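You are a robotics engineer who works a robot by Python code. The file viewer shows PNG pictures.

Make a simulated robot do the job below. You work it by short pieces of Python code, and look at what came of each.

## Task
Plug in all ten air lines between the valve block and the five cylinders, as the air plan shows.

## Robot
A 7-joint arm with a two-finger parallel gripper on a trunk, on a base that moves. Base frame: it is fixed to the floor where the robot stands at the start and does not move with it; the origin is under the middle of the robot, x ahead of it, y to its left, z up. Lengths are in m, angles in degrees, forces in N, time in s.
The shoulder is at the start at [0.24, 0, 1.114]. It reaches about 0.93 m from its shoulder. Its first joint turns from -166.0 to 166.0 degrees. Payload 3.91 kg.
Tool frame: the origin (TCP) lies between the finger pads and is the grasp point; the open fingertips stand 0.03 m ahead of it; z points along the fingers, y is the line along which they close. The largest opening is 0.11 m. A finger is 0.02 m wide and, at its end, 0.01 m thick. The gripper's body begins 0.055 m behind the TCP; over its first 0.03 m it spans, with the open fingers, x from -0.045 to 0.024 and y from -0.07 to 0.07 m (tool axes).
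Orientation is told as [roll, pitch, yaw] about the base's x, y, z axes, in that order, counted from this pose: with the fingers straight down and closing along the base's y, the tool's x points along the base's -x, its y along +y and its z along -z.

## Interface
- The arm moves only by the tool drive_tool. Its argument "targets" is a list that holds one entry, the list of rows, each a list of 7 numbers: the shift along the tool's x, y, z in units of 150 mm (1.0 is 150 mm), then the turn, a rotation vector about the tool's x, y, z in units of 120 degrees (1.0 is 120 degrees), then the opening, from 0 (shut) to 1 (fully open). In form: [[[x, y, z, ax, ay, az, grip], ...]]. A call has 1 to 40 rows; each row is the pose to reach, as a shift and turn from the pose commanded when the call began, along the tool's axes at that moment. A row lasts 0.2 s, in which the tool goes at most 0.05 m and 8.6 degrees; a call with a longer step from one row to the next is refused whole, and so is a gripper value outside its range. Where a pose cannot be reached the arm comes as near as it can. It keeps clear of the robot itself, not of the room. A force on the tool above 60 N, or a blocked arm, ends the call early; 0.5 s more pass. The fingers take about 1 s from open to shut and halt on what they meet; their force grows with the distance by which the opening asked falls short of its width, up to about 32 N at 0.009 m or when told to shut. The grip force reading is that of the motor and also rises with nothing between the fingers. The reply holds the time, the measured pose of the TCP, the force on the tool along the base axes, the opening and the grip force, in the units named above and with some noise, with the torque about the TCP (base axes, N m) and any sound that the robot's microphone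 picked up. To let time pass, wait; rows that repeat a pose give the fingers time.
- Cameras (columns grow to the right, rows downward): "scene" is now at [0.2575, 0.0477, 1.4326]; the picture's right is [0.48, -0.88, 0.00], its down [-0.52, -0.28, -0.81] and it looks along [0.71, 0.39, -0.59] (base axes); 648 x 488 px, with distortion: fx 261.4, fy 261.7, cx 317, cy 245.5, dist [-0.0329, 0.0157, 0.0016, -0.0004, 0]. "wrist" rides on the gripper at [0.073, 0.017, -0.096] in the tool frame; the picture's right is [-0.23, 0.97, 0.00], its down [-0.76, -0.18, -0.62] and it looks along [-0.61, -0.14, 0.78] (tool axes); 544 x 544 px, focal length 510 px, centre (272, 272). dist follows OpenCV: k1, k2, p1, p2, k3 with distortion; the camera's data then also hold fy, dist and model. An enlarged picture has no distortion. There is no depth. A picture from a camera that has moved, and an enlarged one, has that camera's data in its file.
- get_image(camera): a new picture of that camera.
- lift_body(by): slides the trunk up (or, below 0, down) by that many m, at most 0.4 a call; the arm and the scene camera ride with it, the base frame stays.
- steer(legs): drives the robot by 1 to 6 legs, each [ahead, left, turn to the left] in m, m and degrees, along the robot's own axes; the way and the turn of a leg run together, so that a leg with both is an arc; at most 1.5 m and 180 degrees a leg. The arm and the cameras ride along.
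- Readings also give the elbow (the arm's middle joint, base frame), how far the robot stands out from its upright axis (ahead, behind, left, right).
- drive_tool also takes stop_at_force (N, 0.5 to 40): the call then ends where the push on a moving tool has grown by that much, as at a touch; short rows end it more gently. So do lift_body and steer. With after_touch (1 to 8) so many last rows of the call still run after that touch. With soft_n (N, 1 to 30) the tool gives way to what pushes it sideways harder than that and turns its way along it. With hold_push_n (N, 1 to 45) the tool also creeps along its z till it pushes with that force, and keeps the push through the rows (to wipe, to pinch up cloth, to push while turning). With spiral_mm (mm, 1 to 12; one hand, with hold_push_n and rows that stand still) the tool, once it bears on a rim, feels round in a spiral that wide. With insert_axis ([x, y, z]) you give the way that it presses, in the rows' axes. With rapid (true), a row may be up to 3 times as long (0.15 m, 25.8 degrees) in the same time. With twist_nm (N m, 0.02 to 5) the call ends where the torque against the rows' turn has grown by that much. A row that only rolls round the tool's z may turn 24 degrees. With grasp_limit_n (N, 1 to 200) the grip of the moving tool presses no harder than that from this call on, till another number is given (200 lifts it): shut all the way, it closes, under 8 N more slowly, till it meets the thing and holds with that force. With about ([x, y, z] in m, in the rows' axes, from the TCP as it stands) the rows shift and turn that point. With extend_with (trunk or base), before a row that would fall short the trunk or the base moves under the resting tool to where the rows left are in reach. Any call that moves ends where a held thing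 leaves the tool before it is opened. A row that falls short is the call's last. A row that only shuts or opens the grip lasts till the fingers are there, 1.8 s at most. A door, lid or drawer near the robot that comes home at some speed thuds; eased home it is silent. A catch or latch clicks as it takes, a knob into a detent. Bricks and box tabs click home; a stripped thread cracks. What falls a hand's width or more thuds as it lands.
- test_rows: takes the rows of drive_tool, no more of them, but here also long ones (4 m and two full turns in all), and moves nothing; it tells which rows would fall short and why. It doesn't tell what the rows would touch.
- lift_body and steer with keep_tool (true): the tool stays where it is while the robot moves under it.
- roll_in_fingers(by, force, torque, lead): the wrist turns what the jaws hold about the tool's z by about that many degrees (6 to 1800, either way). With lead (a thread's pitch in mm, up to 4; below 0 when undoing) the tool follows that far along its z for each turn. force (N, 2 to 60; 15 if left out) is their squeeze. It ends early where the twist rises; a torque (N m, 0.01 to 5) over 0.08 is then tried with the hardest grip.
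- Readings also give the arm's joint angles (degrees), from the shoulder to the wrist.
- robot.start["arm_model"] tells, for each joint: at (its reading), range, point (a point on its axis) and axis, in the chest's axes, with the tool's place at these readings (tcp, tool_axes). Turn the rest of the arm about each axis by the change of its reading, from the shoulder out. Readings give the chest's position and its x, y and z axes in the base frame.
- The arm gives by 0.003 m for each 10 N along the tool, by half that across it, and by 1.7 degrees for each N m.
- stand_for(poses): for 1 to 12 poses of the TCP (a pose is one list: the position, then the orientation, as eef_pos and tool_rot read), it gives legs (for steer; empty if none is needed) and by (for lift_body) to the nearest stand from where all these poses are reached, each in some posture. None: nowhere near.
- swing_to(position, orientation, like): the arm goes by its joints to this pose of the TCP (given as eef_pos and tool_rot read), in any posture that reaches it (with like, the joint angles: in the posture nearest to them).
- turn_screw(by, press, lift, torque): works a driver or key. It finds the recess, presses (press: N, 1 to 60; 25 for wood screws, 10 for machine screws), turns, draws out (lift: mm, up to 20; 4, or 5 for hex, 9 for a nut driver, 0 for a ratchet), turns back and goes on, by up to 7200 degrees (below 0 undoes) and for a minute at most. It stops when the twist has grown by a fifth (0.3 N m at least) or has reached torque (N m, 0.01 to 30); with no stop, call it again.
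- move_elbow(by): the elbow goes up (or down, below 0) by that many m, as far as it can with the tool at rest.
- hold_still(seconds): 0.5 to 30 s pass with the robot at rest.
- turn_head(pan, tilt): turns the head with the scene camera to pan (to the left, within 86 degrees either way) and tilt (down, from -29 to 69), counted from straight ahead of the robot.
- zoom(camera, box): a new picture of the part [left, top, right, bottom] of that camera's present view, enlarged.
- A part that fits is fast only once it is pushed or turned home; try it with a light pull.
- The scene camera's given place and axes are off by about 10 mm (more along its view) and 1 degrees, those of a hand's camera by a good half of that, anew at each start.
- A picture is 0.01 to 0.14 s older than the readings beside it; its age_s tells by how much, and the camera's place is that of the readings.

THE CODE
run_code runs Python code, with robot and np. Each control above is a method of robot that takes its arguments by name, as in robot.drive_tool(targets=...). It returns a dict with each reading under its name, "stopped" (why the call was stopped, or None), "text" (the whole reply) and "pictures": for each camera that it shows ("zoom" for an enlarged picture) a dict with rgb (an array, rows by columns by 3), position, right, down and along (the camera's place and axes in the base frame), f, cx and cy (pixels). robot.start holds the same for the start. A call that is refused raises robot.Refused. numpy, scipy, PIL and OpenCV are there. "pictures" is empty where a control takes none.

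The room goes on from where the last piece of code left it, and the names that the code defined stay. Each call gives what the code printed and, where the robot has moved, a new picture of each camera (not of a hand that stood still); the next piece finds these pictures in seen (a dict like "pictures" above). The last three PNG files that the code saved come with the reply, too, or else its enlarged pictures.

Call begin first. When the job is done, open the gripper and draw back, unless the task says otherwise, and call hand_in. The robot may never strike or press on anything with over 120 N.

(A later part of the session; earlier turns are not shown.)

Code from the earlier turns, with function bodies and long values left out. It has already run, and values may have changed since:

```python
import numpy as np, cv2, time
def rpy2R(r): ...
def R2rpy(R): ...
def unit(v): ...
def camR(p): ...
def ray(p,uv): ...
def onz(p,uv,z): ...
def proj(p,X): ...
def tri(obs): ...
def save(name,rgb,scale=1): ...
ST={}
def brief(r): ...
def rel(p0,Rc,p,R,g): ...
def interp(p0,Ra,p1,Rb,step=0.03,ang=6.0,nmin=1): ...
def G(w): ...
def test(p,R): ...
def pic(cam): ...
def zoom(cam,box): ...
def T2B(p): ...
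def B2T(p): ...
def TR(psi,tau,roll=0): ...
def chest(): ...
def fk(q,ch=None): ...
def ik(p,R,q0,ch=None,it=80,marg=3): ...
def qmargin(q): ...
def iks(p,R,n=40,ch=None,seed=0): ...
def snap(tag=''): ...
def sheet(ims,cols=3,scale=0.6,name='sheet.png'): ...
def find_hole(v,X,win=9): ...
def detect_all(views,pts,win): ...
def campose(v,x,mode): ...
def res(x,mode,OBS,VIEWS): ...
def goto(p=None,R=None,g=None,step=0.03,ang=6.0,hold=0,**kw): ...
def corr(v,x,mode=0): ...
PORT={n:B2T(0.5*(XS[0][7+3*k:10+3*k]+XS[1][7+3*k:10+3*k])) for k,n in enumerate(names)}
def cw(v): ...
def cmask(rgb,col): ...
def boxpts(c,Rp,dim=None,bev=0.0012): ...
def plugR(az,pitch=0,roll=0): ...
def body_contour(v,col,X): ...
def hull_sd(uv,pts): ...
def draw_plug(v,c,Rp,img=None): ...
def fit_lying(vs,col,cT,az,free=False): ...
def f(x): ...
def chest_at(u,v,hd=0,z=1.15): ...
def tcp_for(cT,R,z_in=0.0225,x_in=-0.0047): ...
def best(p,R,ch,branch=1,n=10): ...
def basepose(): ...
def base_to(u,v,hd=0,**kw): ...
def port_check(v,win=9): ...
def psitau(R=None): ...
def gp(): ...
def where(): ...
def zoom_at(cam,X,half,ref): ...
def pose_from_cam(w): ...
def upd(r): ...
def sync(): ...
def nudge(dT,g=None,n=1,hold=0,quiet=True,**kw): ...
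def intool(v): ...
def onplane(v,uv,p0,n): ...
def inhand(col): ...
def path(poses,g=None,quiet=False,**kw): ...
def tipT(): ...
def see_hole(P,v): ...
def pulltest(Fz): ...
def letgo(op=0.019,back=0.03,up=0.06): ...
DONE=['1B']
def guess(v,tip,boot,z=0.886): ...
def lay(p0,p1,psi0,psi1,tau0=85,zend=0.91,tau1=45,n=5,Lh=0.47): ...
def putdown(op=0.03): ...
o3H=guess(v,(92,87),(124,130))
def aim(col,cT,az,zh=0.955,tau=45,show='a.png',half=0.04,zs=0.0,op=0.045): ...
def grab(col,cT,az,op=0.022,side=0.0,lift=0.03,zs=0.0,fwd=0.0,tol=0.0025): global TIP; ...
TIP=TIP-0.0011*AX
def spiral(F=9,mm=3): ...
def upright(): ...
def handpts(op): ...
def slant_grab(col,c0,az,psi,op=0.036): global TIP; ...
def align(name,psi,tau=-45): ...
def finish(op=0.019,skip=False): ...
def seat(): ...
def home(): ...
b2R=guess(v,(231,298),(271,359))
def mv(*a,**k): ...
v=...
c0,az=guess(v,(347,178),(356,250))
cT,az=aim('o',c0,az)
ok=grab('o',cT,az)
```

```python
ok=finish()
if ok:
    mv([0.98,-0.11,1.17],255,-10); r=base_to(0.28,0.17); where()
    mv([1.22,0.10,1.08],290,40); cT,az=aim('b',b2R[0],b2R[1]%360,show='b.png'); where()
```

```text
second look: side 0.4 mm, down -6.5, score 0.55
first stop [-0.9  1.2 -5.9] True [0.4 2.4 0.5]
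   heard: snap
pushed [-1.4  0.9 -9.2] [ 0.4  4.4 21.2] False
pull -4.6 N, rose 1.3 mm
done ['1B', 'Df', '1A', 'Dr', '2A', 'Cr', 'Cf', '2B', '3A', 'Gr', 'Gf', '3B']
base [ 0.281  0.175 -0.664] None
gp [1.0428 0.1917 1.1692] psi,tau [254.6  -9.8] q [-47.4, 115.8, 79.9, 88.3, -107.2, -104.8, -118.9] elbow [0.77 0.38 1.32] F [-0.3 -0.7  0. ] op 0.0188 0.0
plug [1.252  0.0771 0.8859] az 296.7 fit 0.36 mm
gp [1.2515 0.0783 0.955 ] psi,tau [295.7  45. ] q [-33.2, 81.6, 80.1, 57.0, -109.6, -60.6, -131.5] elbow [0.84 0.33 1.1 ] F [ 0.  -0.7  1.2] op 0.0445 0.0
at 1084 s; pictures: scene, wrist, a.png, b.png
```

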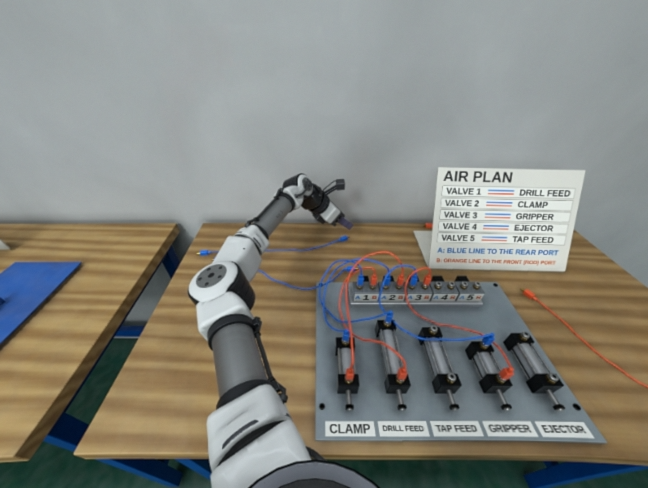

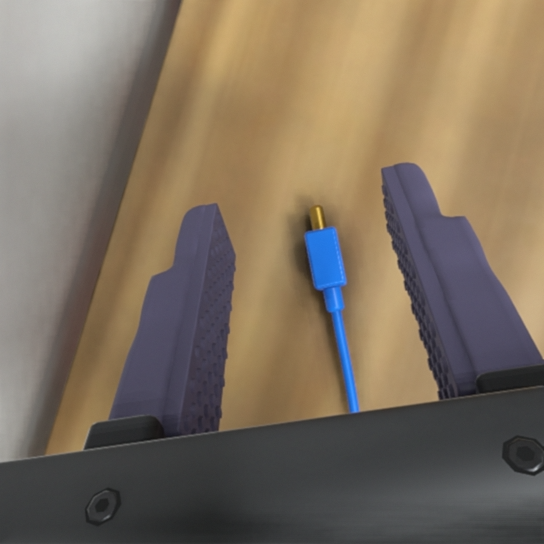

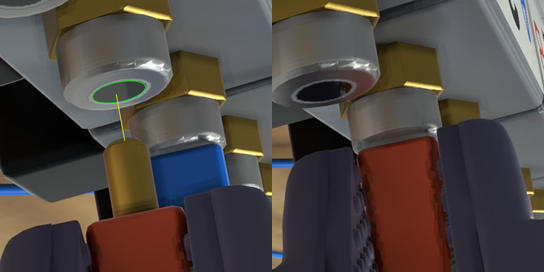

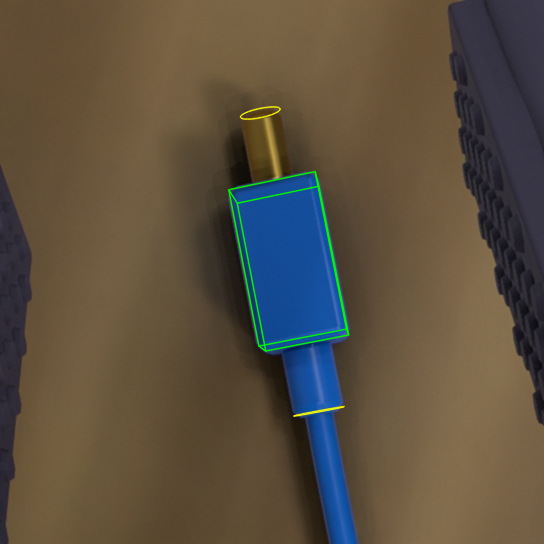

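```python
ok=grab('b',cT,az); TIP[1]=-0.001; where()
if ok:
    save('b.png',ST['handimg'],0.5)
    mv([1.22,0.02,0.99],280,40); mv([1.17,-0.07,1.04],270,30); where()
    r=base_to(0.25,-0.08,keep_tool=True)
    mv([1.03,-0.10,1.08],262,0); r=base_to(0.22,-0.17,keep_tool=True)
    P=PORT['4A']; mv(P+[0,0,0.08],258,-40,pt=TIP); mv(P+[0,0,0.04],258,-45,pt=TIP); where()
    sc_=align('4A',258)
    if sc_>0.35 and np.abs(ST['d'][:2]).max()<0.005:
        ok=finish()
        if ok:
            mv([0.98,-0.15,1.17],250,-12); mv([1.0,-0.02,1.18],140,10); r=base_to(0.27,0.0,keep_tool=True); mv([1.16,0.14,1.10],60,40,g=G(0.09)); v=sync(); where()
```

```text
touch at [1.2513 0.0798 0.8886] True
opening 0.0116 32.6
in hand: front 13.2 mm, y -1.8, width 11.2, tip px [224.  97.]
gp [1.2514 0.0788 0.9199] psi,tau [296.6  44.9] q [-33.4, 79.4, 81.7, 57.2, -108.8, -58.0, -131.0] elbow [0.84 0.33 1.09] F [-0.8 -0.3 -0.6] op 0.0116 31.9
gp [ 1.1706 -0.0706  1.0384] psi,tau [270.3  30.3] q [-17.7, 94.0, 81.2, 56.7, -111.4, -79.5, -129.7] elbow [0.87 0.24 1.18] F [ 0.1  0.5 -0.4] op 0.0116 32.1
base [ 0.249 -0.084 -0.617] None
base [ 0.221 -0.169 -0.403] None
gp [ 0.9914 -0.1461  1.0155] psi,tau [258.  -44.6] q [-32.8, 114.3, 106.2, 100.3, -83.3, -105.4, -139.8] elbow [ 0.76 -0.02  1.28] F [ 0.7 -0.5 -0.3] op 0.0116 32.1
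4A hole-P [ 1.  -0.2 -2.2] score 0.66 hole-tip [-0.8 -0.4 -9.8] sd [0.8 0.7]
second look: side -0.0 mm, down -5.0, score 0.50
first stop [ 0.5  1.8 -8.5] True [ 0.6 -1.   0.1]
   heard: snap
pushed [  0.6   0.7 -12.8] [ 1.6  0.4 10.4] False
pull -6.0 N, rose 1.2 mm
done ['1B', 'Df', '1A', 'Dr', '2A', 'Cr', 'Cf', '2B', '3A', 'Gr', 'Gf', '3B', '4A']
base [ 0.27   0.002 -0.575] None
gp [1.1601 0.1385 1.0992] psi,tau [59.8 40. ] q [-43.6, 112.6, 96.0, 81.2, -73.6, -92.6, 83.9] elbow [0.78 0.2  1.28] F [0.6 0.7 0.6] op 0.0895 0.2
at 1136 s; pictures: scene, wrist, b.png, a.png
```

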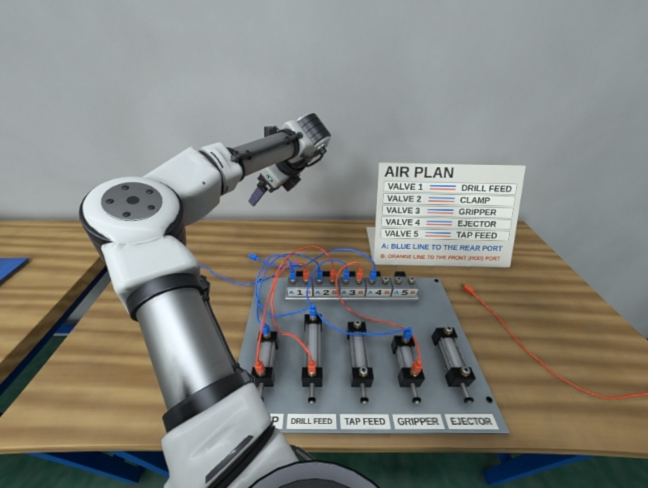

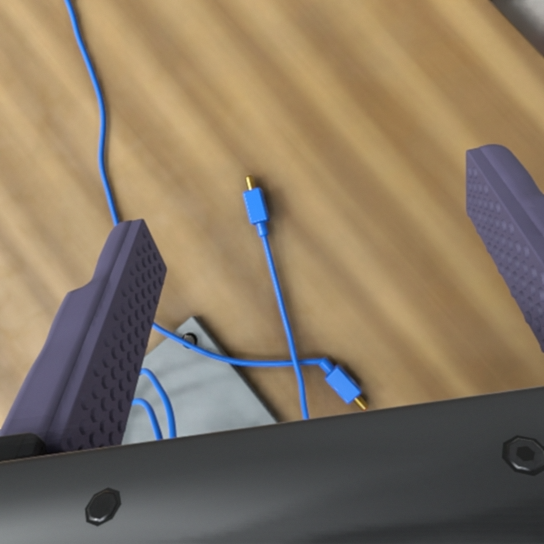

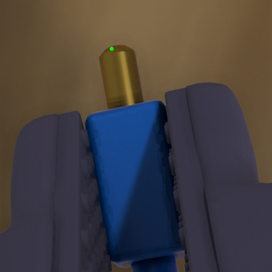

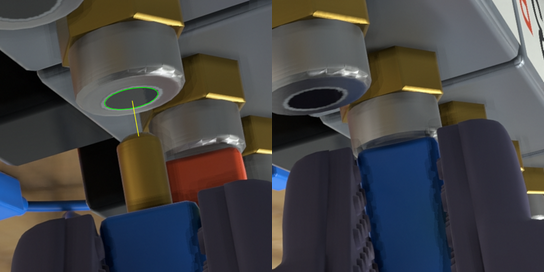

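```python
c0,az=guess(v,(249,178),(264,236))
mv([c0[0],c0[1],1.04],az,45)
cT,az=aim('b',c0,az); where()
ok=grab('b',cT,az); TIP[1]=-0.001; where()
if ok:
    save('b.png',ST['handimg'],0.5)
    mv([1.10,0.11,1.10],65,30); mv([1.01,-0.01,1.22],90,3); where()
    r=base_to(0.16,-0.2,keep_tool=True)
    mv([0.91,-0.14,1.23],130,-10); r=base_to(0.10,-0.3,keep_tool=True); mv([0.86,-0.26,1.12],170,-35); where()
    P=PORT['Er']; mv(P+[0,0,0.04],190,-45,pt=TIP); where()
    align('Er',190)
```

```text
guess [1.1416 0.2023 0.886 ] 64.1 len 0.043
plug [1.1412 0.2045 0.8859] az 64.4 fit 0.21 mm
gp [1.1434 0.2045 0.9547] psi,tau [64.2 45.1] q [-48.2, 102.7, 107.3, 88.0, -59.7, -85.9, 71.1] elbow [0.77 0.24 1.21] F [0.5 0.1 0.3] op 0.0454 0.0
touch at [1.1398 0.2041 0.8877] True
opening 0.0121 32.5
in hand: front 14.2 mm, y -0.9, width 11.8, tip px [233.  83.]
gp [1.1388 0.2028 0.9185] psi,tau [64.4 45. ] q [-47.9, 99.5, 109.2, 88.3, -56.7, -85.2, 68.7] elbow [0.78 0.24 1.19] F [-0.1 -0.4  0.2] op 0.0121 32.2
gp [ 1.0093 -0.0093  1.2198] psi,tau [90.1  3.1] q [-45.7, 116.5, 71.2, 82.9, -113.2, -112.1, 43.9] elbow [0.76 0.2  1.31] F [ 0.7 -0.1  0.5] op 0.012 32.2
base [ 0.16  -0.197 -0.793] None
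base [ 0.099 -0.299 -0.793] None
gp [ 0.861  -0.2591  1.1214] psi,tau [170.1 -35.2] q [-72.4, 102.5, 71.2, 119.1, -86.9, -73.3, -42.8] elbow [0.48 0.02 1.24] F [0.2 0.7 0.5] op 0.012 31.9
gp [ 0.8528 -0.2927  1.0096] psi,tau [189.8 -45.1] q [-64.6, 99.5, 90.1, 133.2, -51.6, -77.4, -86.7] elbow [ 0.53 -0.    1.21] F [ 0.1 -0.5  0.3] op 0.012 32.5
Er hole-P [ 0.2 -1.  -1. ] score 0.35 hole-tip [ 1.2 -1.7 -9.3] sd [0.5 0.8]
at 1171 s; pictures: scene, wrist, b.png, a.png
```

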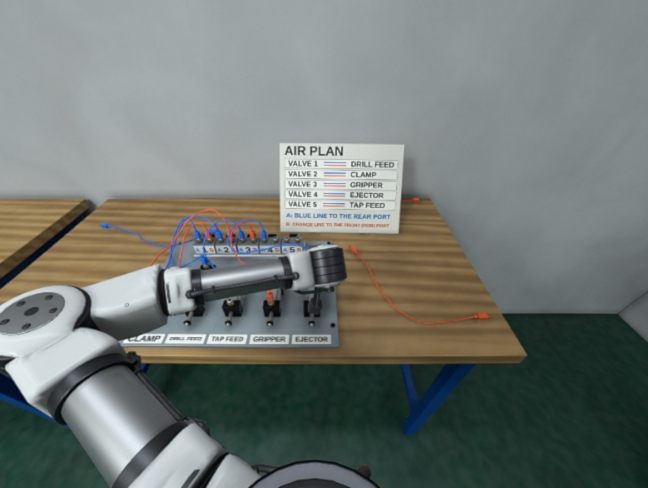

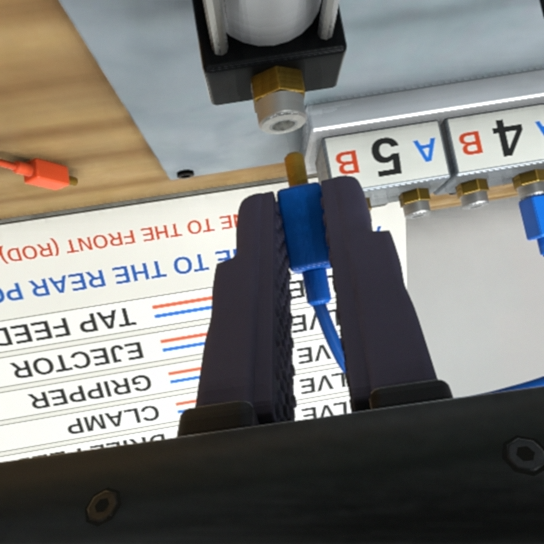

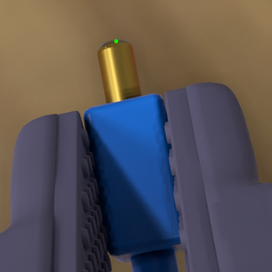

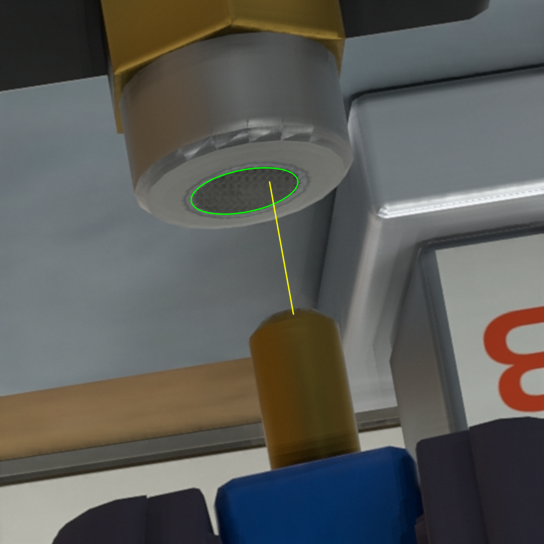

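```python
ok=finish()
if ok:
    mv([0.84,-0.30,1.15],170,-10); mv([0.88,-0.35,1.17],90,10); mv([0.94,-0.25,1.2],20,35,g=1.0); v=sync(); save('b.png',v['rgb'],1.0)
    r=base_to(0.15,-0.5); mv([1.0,-0.43,1.08],26,42); cT,az=aim('o',o3H[0],o3H[1],show='c.png'); where()
```

```text
second look: side -1.0 mm, down -6.8, score 0.29
first stop [ 0.1  1.8 -6.6] True [0.5 2.3 0.4]
   heard: snap
pushed [  1.1   0.5 -12. ] [ 0.4  2.7 14.4] False
pull -2.5 N, rose 1.1 mm
done ['1B', 'Df', '1A', 'Dr', '2A', 'Cr', 'Cf', '2B', '3A', 'Gr', 'Gf', '3B', '4A', 'Er']
base [ 0.15  -0.5   -1.082] None
plug [ 1.0105 -0.4235  0.8859] az 26.7 fit 0.43 mm
gp [ 1.007  -0.4243  0.9532] psi,tau [26.  45.1] q [-56.7, 92.3, 96.5, 109.5, -44.6, -77.9, 92.5] elbow [ 0.62 -0.23  1.16] F [-0.1 -0.4 -0.6] op 0.0448 0.0
at 1195 s; pictures: scene, wrist, a.png, b.png, c.png
```

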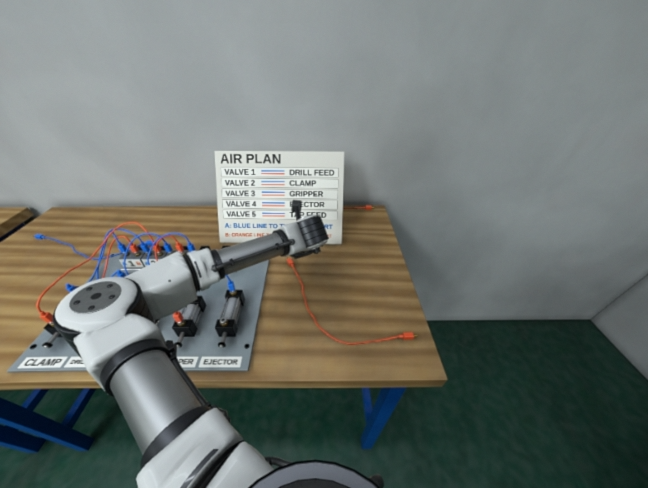

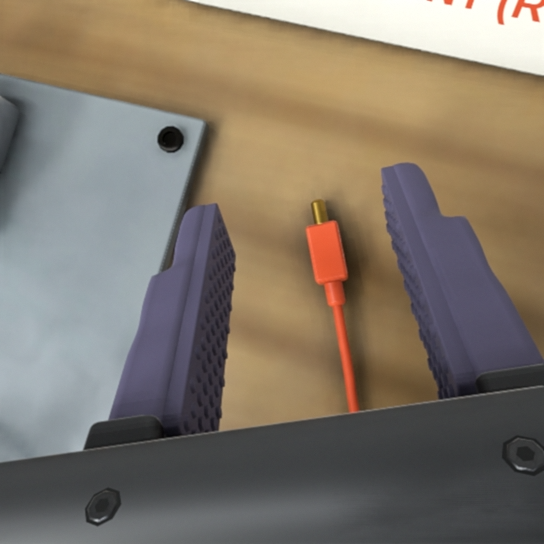

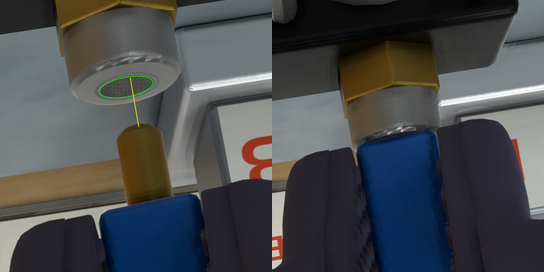

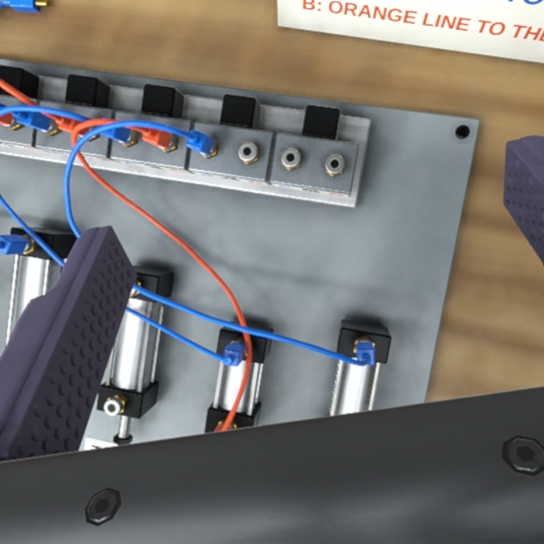

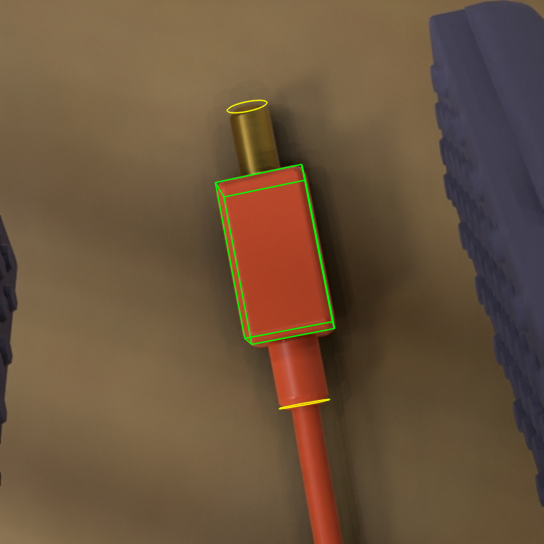

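```python
ok=grab('o',cT,az); TIP[1]=-0.001; where()
if ok:
    save('b.png',ST['handimg'],0.5)
    mv([0.96,-0.45,1.08],35,38); mv([0.88,-0.43,1.17],75,18); where()
    r=base_to(0.04,-0.4,keep_tool=True)
    mv([0.82,-0.39,1.16],135,8); mv([0.78,-0.34,1.11],175,-20); where()
    r=base_to(0.04,-0.32,keep_tool=True)
    P=PORT['Ef']; mv(P+[0,0,0.04],185,-45,pt=TIP); where()
    sc_=align('Ef',185)
    if sc_>0.3 and np.abs(ST['d'][:2]).max()<0.005:
        ok=finish()
        if ok:
            mv([0.76,-0.30,1.15],185,-10); r=base_to(0.05,-0.6); where()
            mv([0.78,-0.6,1.12],250,10); mv([0.78,-0.63,1.05],275,40,g=G(0.08)); v=sync(); where()
```

```text
touch at [ 1.01   -0.4229  0.8878] True
opening 0.0118 31.9
in hand: front 14.0 mm, y -1.1, width 12.3, tip px [231.  86.]
gp [ 1.0082 -0.4236  0.9188] psi,tau [27.  44.9] q [-55.9, 88.9, 99.2, 108.1, -40.6, -77.2, 90.5] elbow [ 0.62 -0.23  1.14] F [-0.3 -0.1 -0.3] op 0.0118 31.6
gp [ 0.88   -0.431   1.1678] psi,tau [75.4 18.2] q [-55.5, 111.6, 73.2, 97.7, -98.1, -112.3, 60.3] elbow [ 0.61 -0.25  1.29] F [0.3 0.2 1.3] op 0.0119 31.6
base [ 0.039 -0.4   -0.119] None
gp [ 0.7807 -0.3401  1.1083] psi,tau [174.9 -19.9] q [-68.2, 103.8, 72.7, 112.7, -95.9, -85.5, -42.6] elbow [ 0.44 -0.09  1.25] F [ 0.5 -0.9  0.3] op 0.0119 32.3
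base [ 0.039 -0.32  -0.119] None
gp [ 0.761  -0.2889  1.0103] psi,tau [184.8 -45.2] q [-73.1, 97.2, 89.2, 139.4, -50.9, -73.1, -80.1] elbow [0.42 0.01 1.2 ] F [ 0.5 -0.9 -0.3] op 0.0118 32.5
Ef hole-P [-0.1  1.7 -1.2] score 0.74 hole-tip [ -0.    0.9 -10.1] sd [0.8 1.2]
second look: side 0.0 mm, down -5.4, score 0.63
first stop [ 0.7  0.3 -7.6] True [ 0.6 -1.  -0.4]
   heard: snap
pushed [ -0.2   0.8 -13.5] [ 1.1  1.  13.4] False
pull -5.1 N, rose 0.3 mm
done ['1B', 'Df', '1A', 'Dr', '2A', 'Cr', 'Cf', '2B', '3A', 'Gr', 'Gf', '3B', '4A', 'Er', 'Ef']
base [ 0.05  -0.598 -0.03 ] None
gp [ 0.7705 -0.5773  1.1493] psi,tau [185.  -10.1] q [-59.7, 108.9, 70.9, 106.5, -105.4, -96.2, -56.2] elbow [ 0.49 -0.33  1.29] F [ 0.7 -0.2  0.2] op 0.0188 0.1
gp [ 0.7792 -0.6294  1.051 ] psi,tau [274.9  40.3] q [-66.1, 93.4, 82.1, 104.9, -125.0, -68.8, -130.2] elbow [ 0.47 -0.28  1.18] F [-0.  -0.9  0.7] op 0.0794 0.0
at 1244 s; pictures: scene, wrist, b.png, a.png
```

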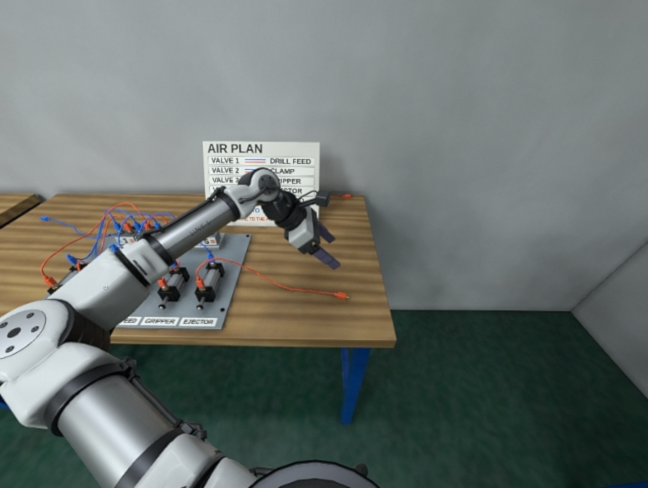

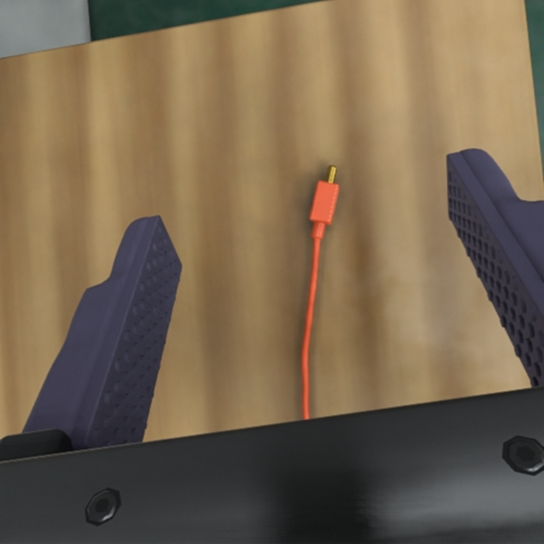

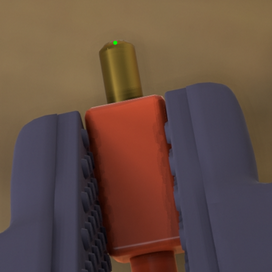

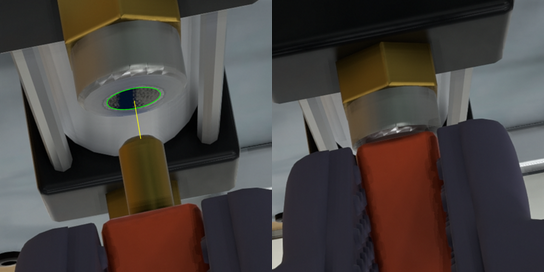

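```python
c0,az=guess(v,(334,167),(317,237)); az%=360
cT,az=aim('o',c0,az); where()
assert ST['err'][0]<0.005 and ST['err'][1]<1.5
ok=grab('o',cT,az); TIP[1]=-0.001; where()
if ok:
    save('b.png',ST['handimg'],0.5)
    mv([0.79,-0.57,1.05],256,38); mv([0.83,-0.44,1.18],255,15); where()
    r=base_to(0.14,-0.38,keep_tool=True)
    mv([0.90,-0.26,1.21],255,-3); r=base_to(0.22,-0.22,keep_tool=True); mv([0.96,-0.18,1.13],255,-30); where()
    P=PORT['4B']; mv(P+[0,-0.005,0.05],256,-45,pt=TIP); where()
    align('4B',256)
```

```text
guess [ 0.7804 -0.6627  0.886 ] -109.0 len 0.044
plug [ 0.7815 -0.6623  0.8859] az 251.4 fit 0.41 mm
gp [ 0.7793 -0.6603  0.9538] psi,tau [251.1  45. ] q [-55.5, 81.2, 87.8, 92.2, -124.5, -79.7, -104.4] elbow [ 0.52 -0.33  1.11] F [-0.1 -0.1 -0.3] op 0.0445 0.0
touch at [ 0.7817 -0.6632  0.888 ] True
opening 0.0118 32.5
in hand: front 12.5 mm, y -1.4, width 11.8, tip px [230. 104.]
gp [ 0.7795 -0.6614  0.9186] psi,tau [251.6  45.2] q [-55.6, 78.2, 89.4, 91.5, -121.9, -78.4, -103.1] elbow [ 0.52 -0.33  1.09] F [-1.   0.7 -1. ] op 0.0118 32.3
gp [ 0.8284 -0.4423  1.1789] psi,tau [255.   15.3] q [-56.5, 109.9, 78.9, 66.3, -120.5, -107.2, -93.8] elbow [ 0.5  -0.34  1.29] F [-0.4  0.2 -0.3] op 0.0117 31.7
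base [ 0.142 -0.382 -0.119] None
base [ 0.218 -0.221 -0.084] None
gp [ 0.9625 -0.1816  1.1295] psi,tau [254.8 -30. ] q [-46.9, 119.6, 88.1, 102.4, -95.9, -104.5, -127.8] elbow [ 0.7  -0.02  1.34] F [ 1.3 -0.3 -0.1] op 0.0117 31.9
gp [ 0.9892 -0.1823  1.0241] psi,tau [256.3 -45.3] q [-34.5, 113.7, 106.4, 102.1, -81.1, -104.6, -138.1] elbow [ 0.75 -0.06  1.3 ] F [-0.7  0.2  1. ] op 0.0117 31.9
4B hole-P [ 0.4 -0.1 -1. ] score 0.65 hole-tip [ -0.    1.7 -11.4] sd [0.8 0.5]
at 1277 s; pictures: scene, wrist, b.png, a.png
```

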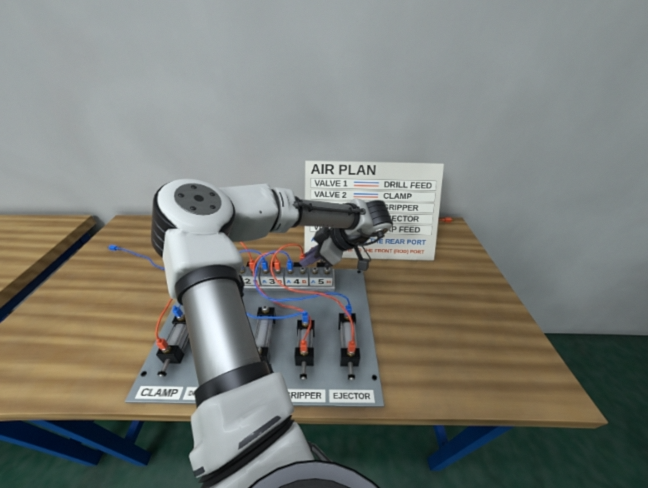

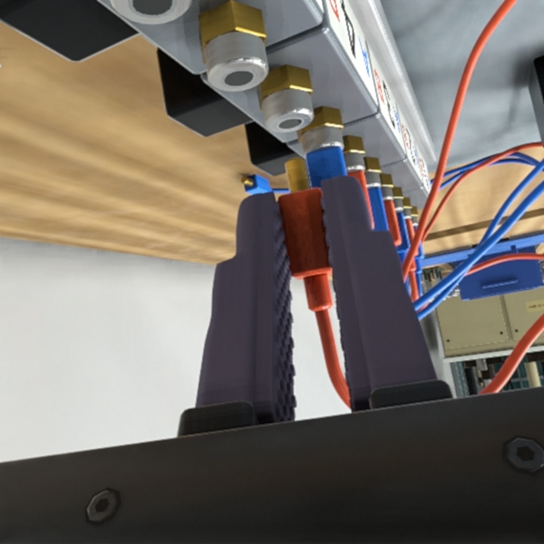

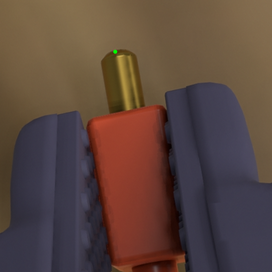

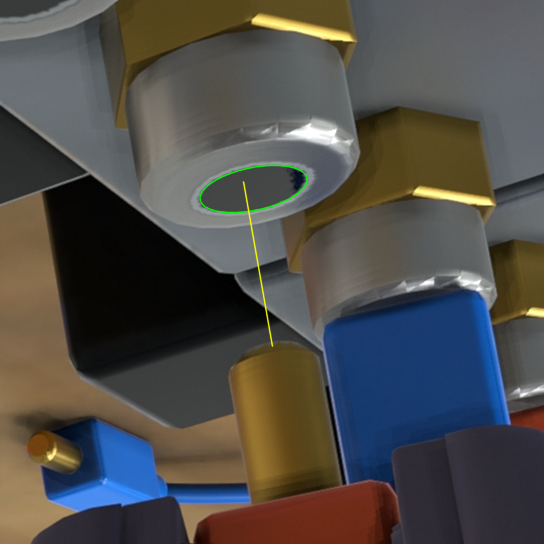

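```python
ok=finish()
if ok:
    mv([0.97,-0.18,1.17],250,-12); mv([0.93,-0.14,1.19],140,5); mv([0.88,-0.10,1.18],15,35,g=1.0); v=sync(); VT=v; save('b.png',v['rgb'],1.3)
    r=base_to(0.26,0.1); mv([1.08,0.16,1.12],15,38); v=sync(); VU=v; where()
```

```text
second look: side 0.1 mm, down -6.2, score 0.52
first stop [-0.7  0.6 -6. ] True [ 0.   0.8 -0.1]
   heard: snap
pushed [ -0.9   0.6 -11.6] [ 0.7  2.2 16.4] False
pull -5.6 N, rose 0.1 mm
done ['1B', 'Df', '1A', 'Dr', '2A', 'Cr', 'Cf', '2B', '3A', 'Gr', 'Gf', '3B', '4A', 'Er', 'Ef', '4B']
base [ 0.26   0.099 -0.09 ] None
gp [1.079  0.1609 1.1192] psi,tau [14.9 37.9] q [-59.7, 99.9, 75.1, 110.4, -69.8, -85.1, 113.5] elbow [0.71 0.39 1.23] F [-0.4  0.2  0.1] op 0.1098 0.1
at 1304 s; pictures: scene, wrist, a.png, b.png
```

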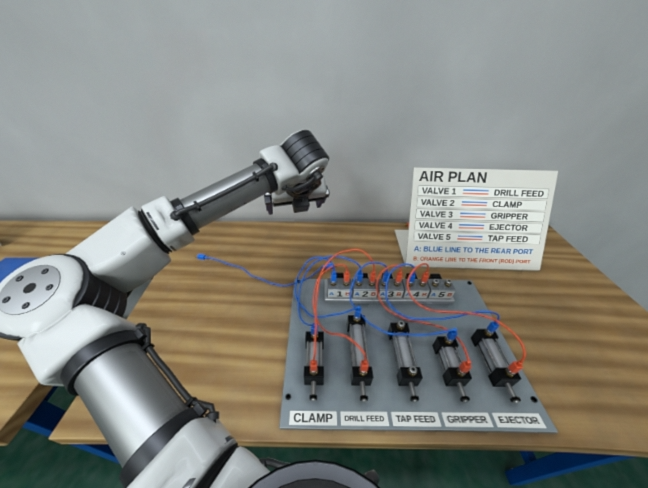

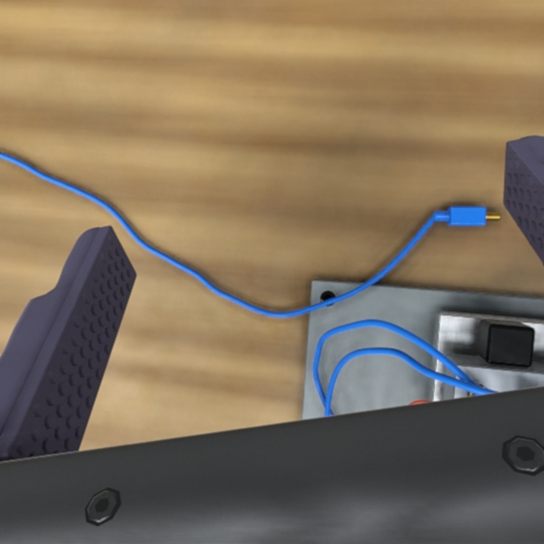

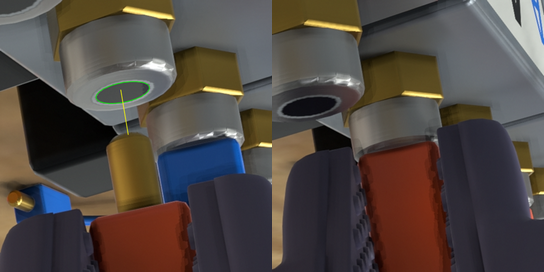

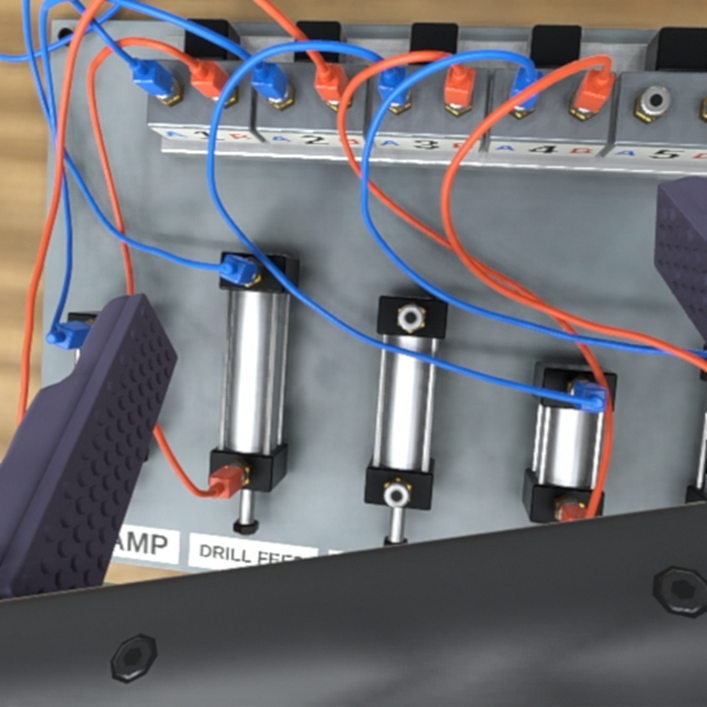

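```python
c0,az=guess(VU,(499,217),(435,216)); az%=360
mv([1.08,0.14,1.16],120,5); mv([1.1,0.1,1.14],230,10); mv([c0[0],c0[1],1.06],az,42)
cT,az=aim('b',c0,az); where()
ok=grab('b',cT,az); TIP[1]=-0.001; where()
if ok:
    save('b.png',ST['handimg'],0.5)
    r=base_to(0.28,0.1,keep_tool=True)
    mv([1.18,0.06,0.95],285,45); mv([1.27,0.02,0.97],305,45); mv([1.28,-0.10,0.99],305,45); where()
    mv([1.2,-0.11,1.04],280,35); where()
    z=zoom('scene',[170,190,430,385])
```

```text
guess [1.1074 0.0675 0.886 ] -87.2 len 0.044
plug [1.1072 0.067  0.8859] az 273.0 fit 0.27 mm
gp [1.1065 0.0691 0.9565] psi,tau [273.1  44.9] q [-49.5, 81.2, 85.8, 74.7, -121.3, -72.0, -111.6] elbow [0.76 0.35 1.11] F [ 0.4  0.1 -0.3] op 0.0452 0.0
touch at [1.1074 0.0684 0.8897] True
opening 0.0118 32.5
in hand: front 11.9 mm, y -1.8, width 10.9, tip px [227. 112.]
gp [1.1075 0.0676 0.9191] psi,tau [273.   44.8] q [-49.0, 77.8, 86.7, 73.4, -119.0, -70.8, -109.6] elbow [0.76 0.34 1.1 ] F [ 0.7 -1.2 -0.4] op 0.0118 31.9
base [ 0.279  0.1   -0.077] None
gp [ 1.2825 -0.1009  0.9908] psi,tau [305.   45.2] q [-21.0, 87.7, 88.1, 53.5, -108.0, -49.4, -149.6] elbow [0.87 0.19 1.15] F [0.1 0.2 0.1] op 0.0118 32.0
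gp [ 1.1986 -0.111   1.0384] psi,tau [279.9  34.8] q [-22.0, 93.6, 85.8, 57.9, -115.7, -70.7, -133.0] elbow [0.87 0.2  1.19] F [ 0.2 -0.4 -0.4] op 0.0118 32.0
at 1332 s; pictures: scene, wrist, a.png, b.png
```

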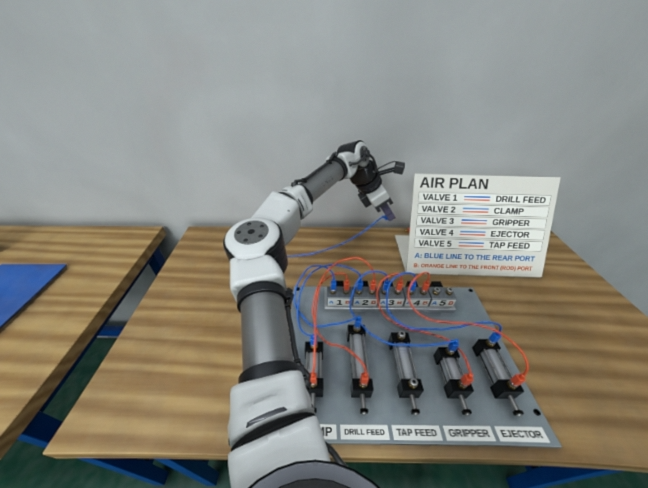

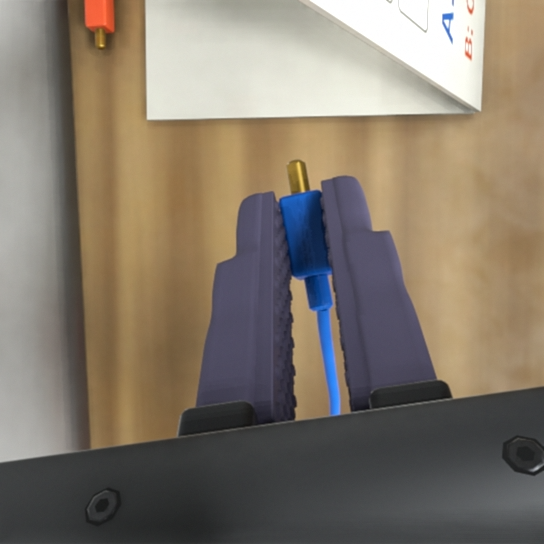

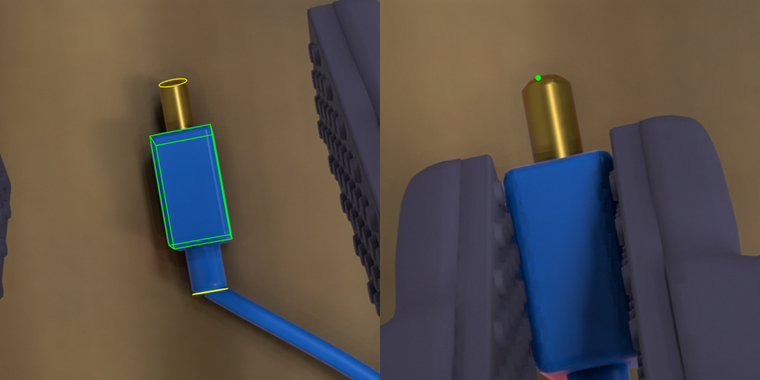

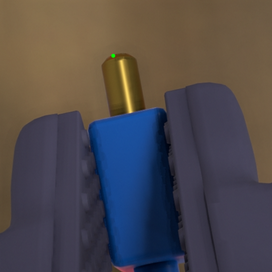

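```python
o4L=guess(sync(),(101,48),(96,-20))
mv([1.10,-0.10,1.08],268,20); r=base_to(0.25,-0.08,keep_tool=True)
mv([1.01,-0.13,1.10],258,-5); r=base_to(0.22,-0.24,keep_tool=True)
P=PORT['5A']; mv(P+[0,0.01,0.10],256,-40,pt=TIP); mv(P+[0,0,0.04],256,-45,pt=TIP); where()
sc_=align('5A',256)
```

```text
guess [ 1.3283 -0.2403  0.886 ] 91.7 len 0.039
base [ 0.251 -0.082  0.046] None
base [ 0.22  -0.239  0.141] None
gp [ 0.99   -0.2121  1.0169] psi,tau [256.2 -44.5] q [-32.4, 112.7, 108.1, 101.8, -81.1, -103.3, -140.1] elbow [ 0.76 -0.09  1.3 ] F [-0.7 -0.1  0.2] op 0.0118 32.3
5A hole-P [-0.5  0.1 -0.8] score 0.88 hole-tip [ 1.   0.3 -9.5] sd [0.5 0.7]
at 1352 s; pictures: scene, wrist, a.png
```

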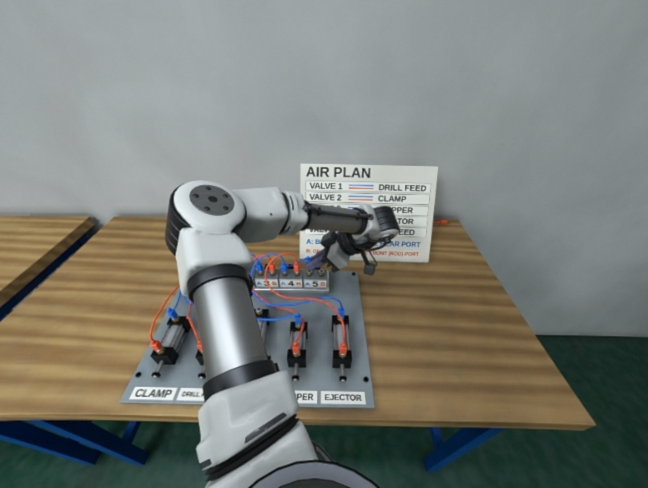

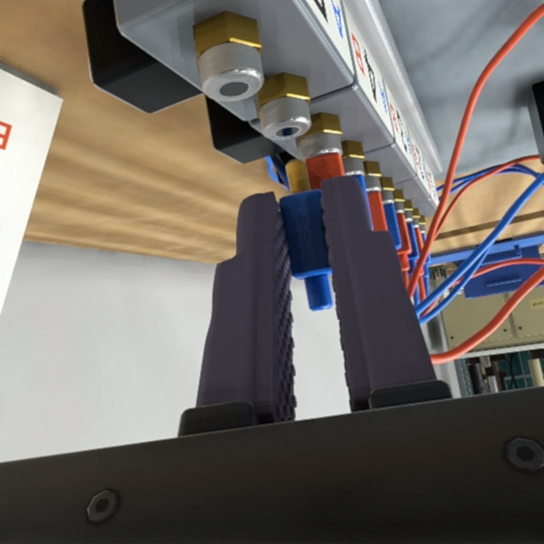

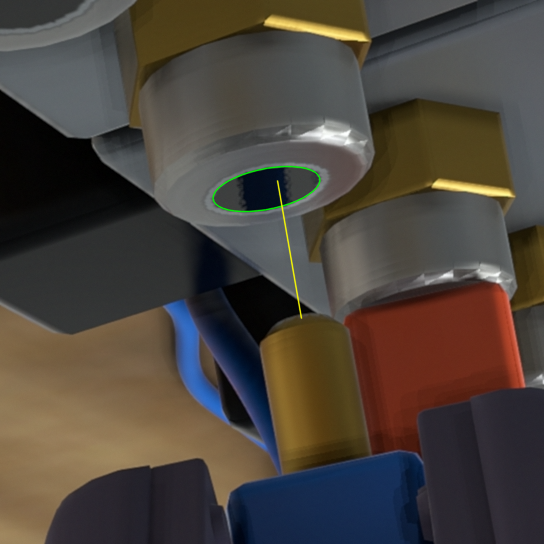

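```python
ok=finish()
if ok:
    mv([0.97,-0.20,1.18],250,-12); mv([0.98,-0.08,1.19],140,5); r=base_to(0.27,-0.02,keep_tool=True); mv([1.12,0.08,1.13],40,40,g=G(0.10)); v=sync(); where(); save('b.png',v['rgb'],1.3)
```

```text
second look: side -0.3 mm, down -5.4, score 0.80
first stop [-0.5  0.1 -0.2] True [-0.4 -0.8  1.2]
on the rim; spiral
t 1357.5 p [1.0129, 0.0232, 0.9833] rot [-0.1, -46.6, 90.5] F [-0.2, -0.5, 0.0] T [-0.05, -0.02, -0.03] op 0.0118 gf 32.0 stop: stopped in row 5: it sank and bears again, or is held from two sides; the commanded pose is now the measured one
    mean force: [-0.32, -1.8, 5.0] | joints allow a turn about the tool's z of: [310.0, -30.0] | the tool went since the first touch: [0.0001, -0.0008, -0.0057] | stopped in row 5: it sank and bears again, or is held from two sides; the commanded pose is now the measured one
after spiral [-0.4316 -1.0072 -6.8081] [-0.3 -0.4  0. ]
upright [ 0.0002  0.0021 -1.    ] [-0.2  0.5 -0.1] [-1.1339 -2.25   -4.9221]
[-0.8801 -1.0286 -8.2998] 11.7
!! no snap
at 1360 s; pictures: scene, wrist, a.png
```

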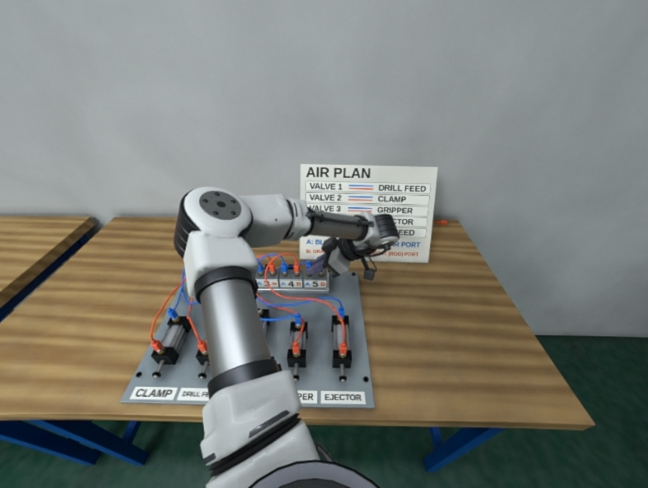

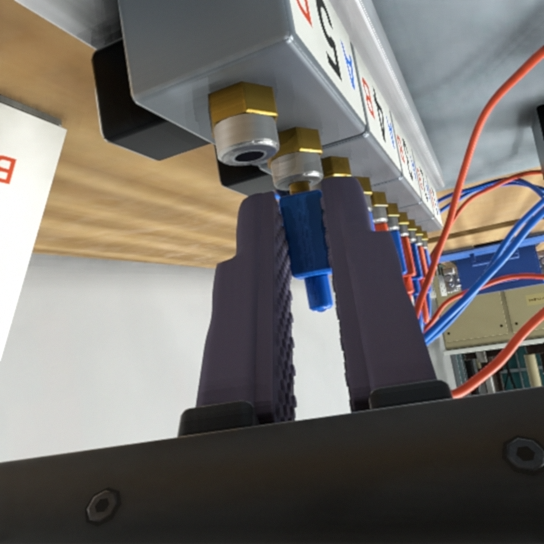

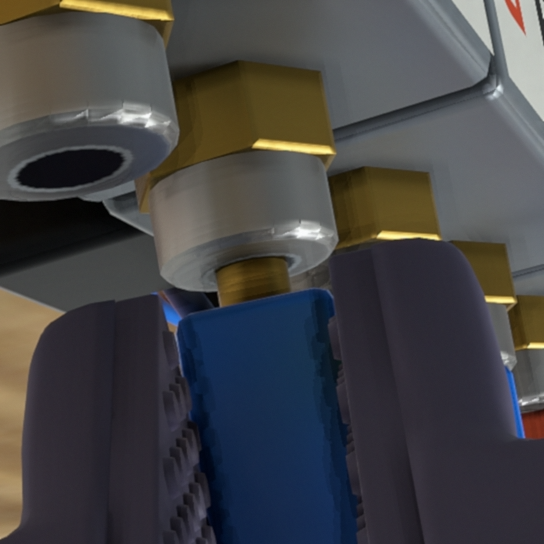

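```python
r=nudge([0,0,-0.009],n=9,stop_at_force=13); sync(); Fz=B2T(r['force'])[2]; print((tipT()-ST['Q'])*1e3,B2T(r['force']),r.get('heard'),r['stopped'])
save('a.png',zoom('wrist',[230,110,380,260])['rgb'],0.6)
if 'snap' in r['text']:
    ok=pulltest(Fz); save('a.png',ST['seatimg'],0.6)
    if ok:
        letgo(); DONE.append('5A')
        mv([0.97,-0.20,1.18],250,-12); mv([0.98,-0.08,1.19],140,5); r=base_to(0.27,-0.02,keep_tool=True); mv([1.12,0.08,1.13],40,40,g=G(0.10)); v=sync(); where(); save('b.png',v['rgb'],1.3)
```

```text
heard: snap
[ -0.5235  -1.8465 -11.4745] [-2.5628 -1.5006  2.8   ] snap stopped in row 9: the force on the tool changed by as much as was asked; the commanded pose now lies on the row's line, as far along as the tool got
pull -4.0 N, rose 0.9 mm
base [ 0.269 -0.022  0.094] None
gp [1.1193 0.0797 1.1311] psi,tau [40.1 39.7] q [-53.1, 108.9, 85.1, 99.8, -69.7, -89.8, 92.8] elbow [0.74 0.23 1.29] F [-0.3 -0.5 -0.1] op 0.0998 0.0
at 1383 s; pictures: scene, wrist, a.png, b.png
```

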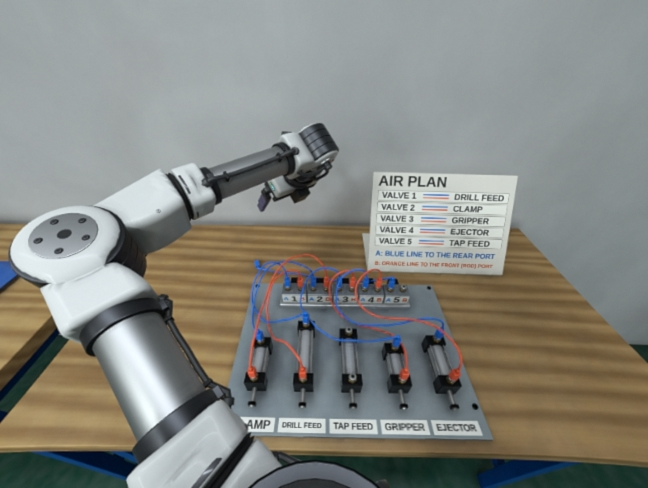

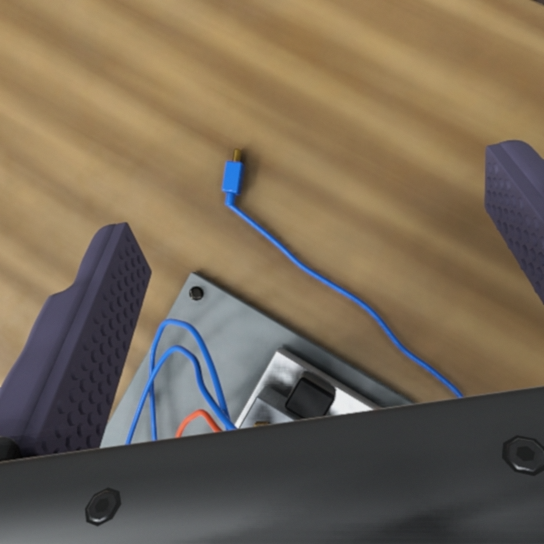

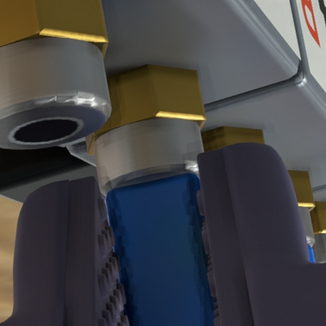

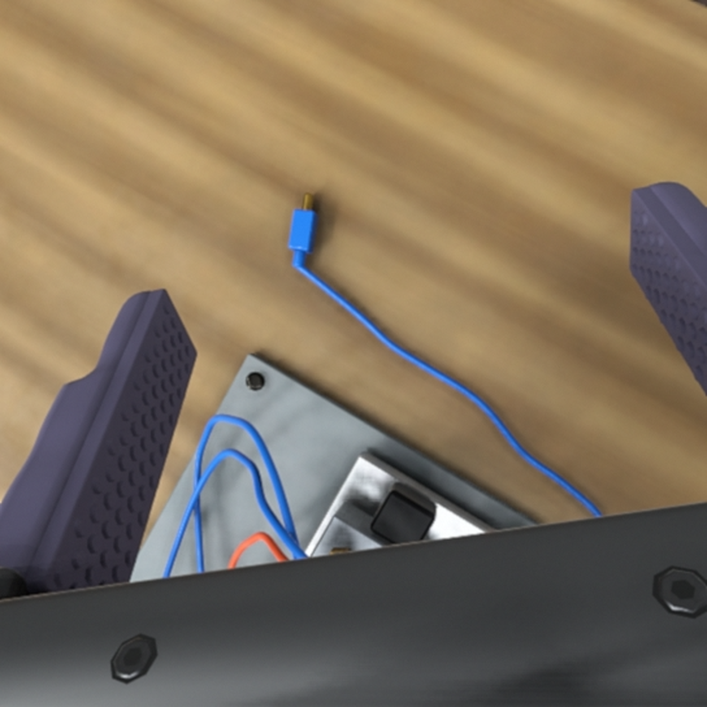

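```python
c0,az=guess(v,(238,150),(229,206))
r=base_to(0.25,0.1,keep_tool=True)
mv([c0[0],c0[1],1.05],az,45)
cT,az=aim('b',c0,az,zh=0.99); where()
nudge([0,0,0],g=G(0.022)); sync()
r=mv([cT[0],cT[1],0.912],az,45,stop_at_force=4); print(r['stopped']); where()
if not r['stopped']:
    ok=grab('b',cT,az); TIP[1]=-0.001; where()
```

```text
guess [1.1339 0.1799 0.886 ] 20.3 len 0.044
base [0.252 0.099 0.101] None
plug [1.1345 0.1808 0.8859] az 21.0 fit 0.27 mm
gp [1.1346 0.1799 0.9902] psi,tau [20.2 45. ] q [-54.8, 97.1, 97.2, 105.0, -50.0, -69.4, 98.6] elbow [0.73 0.37 1.2 ] F [ 0.1 -0.1 -0.4] op 0.0448 0.2
None
gp [1.1325 0.1817 0.9115] psi,tau [21.2 45.1] q [-53.6, 90.2, 103.5, 103.4, -40.5, -67.5, 93.9] elbow [0.73 0.37 1.16] F [ 0.5 -0.   0. ] op 0.0215 0.0
touch at [1.133  0.1799 0.8893] True
opening 0.0115 31.4
in hand: front 13.0 mm, y -1.1, width 12.0, tip px [233.  98.]
gp [1.1338 0.1814 0.9221] psi,tau [21.1 45. ] q [-53.7, 91.0, 103.0, 103.7, -41.5, -67.7, 94.0] elbow [0.73 0.37 1.17] F [-0.1  0.2 -0.1] op 0.0115 31.6
at 1401 s; pictures: scene, wrist, a.png
```

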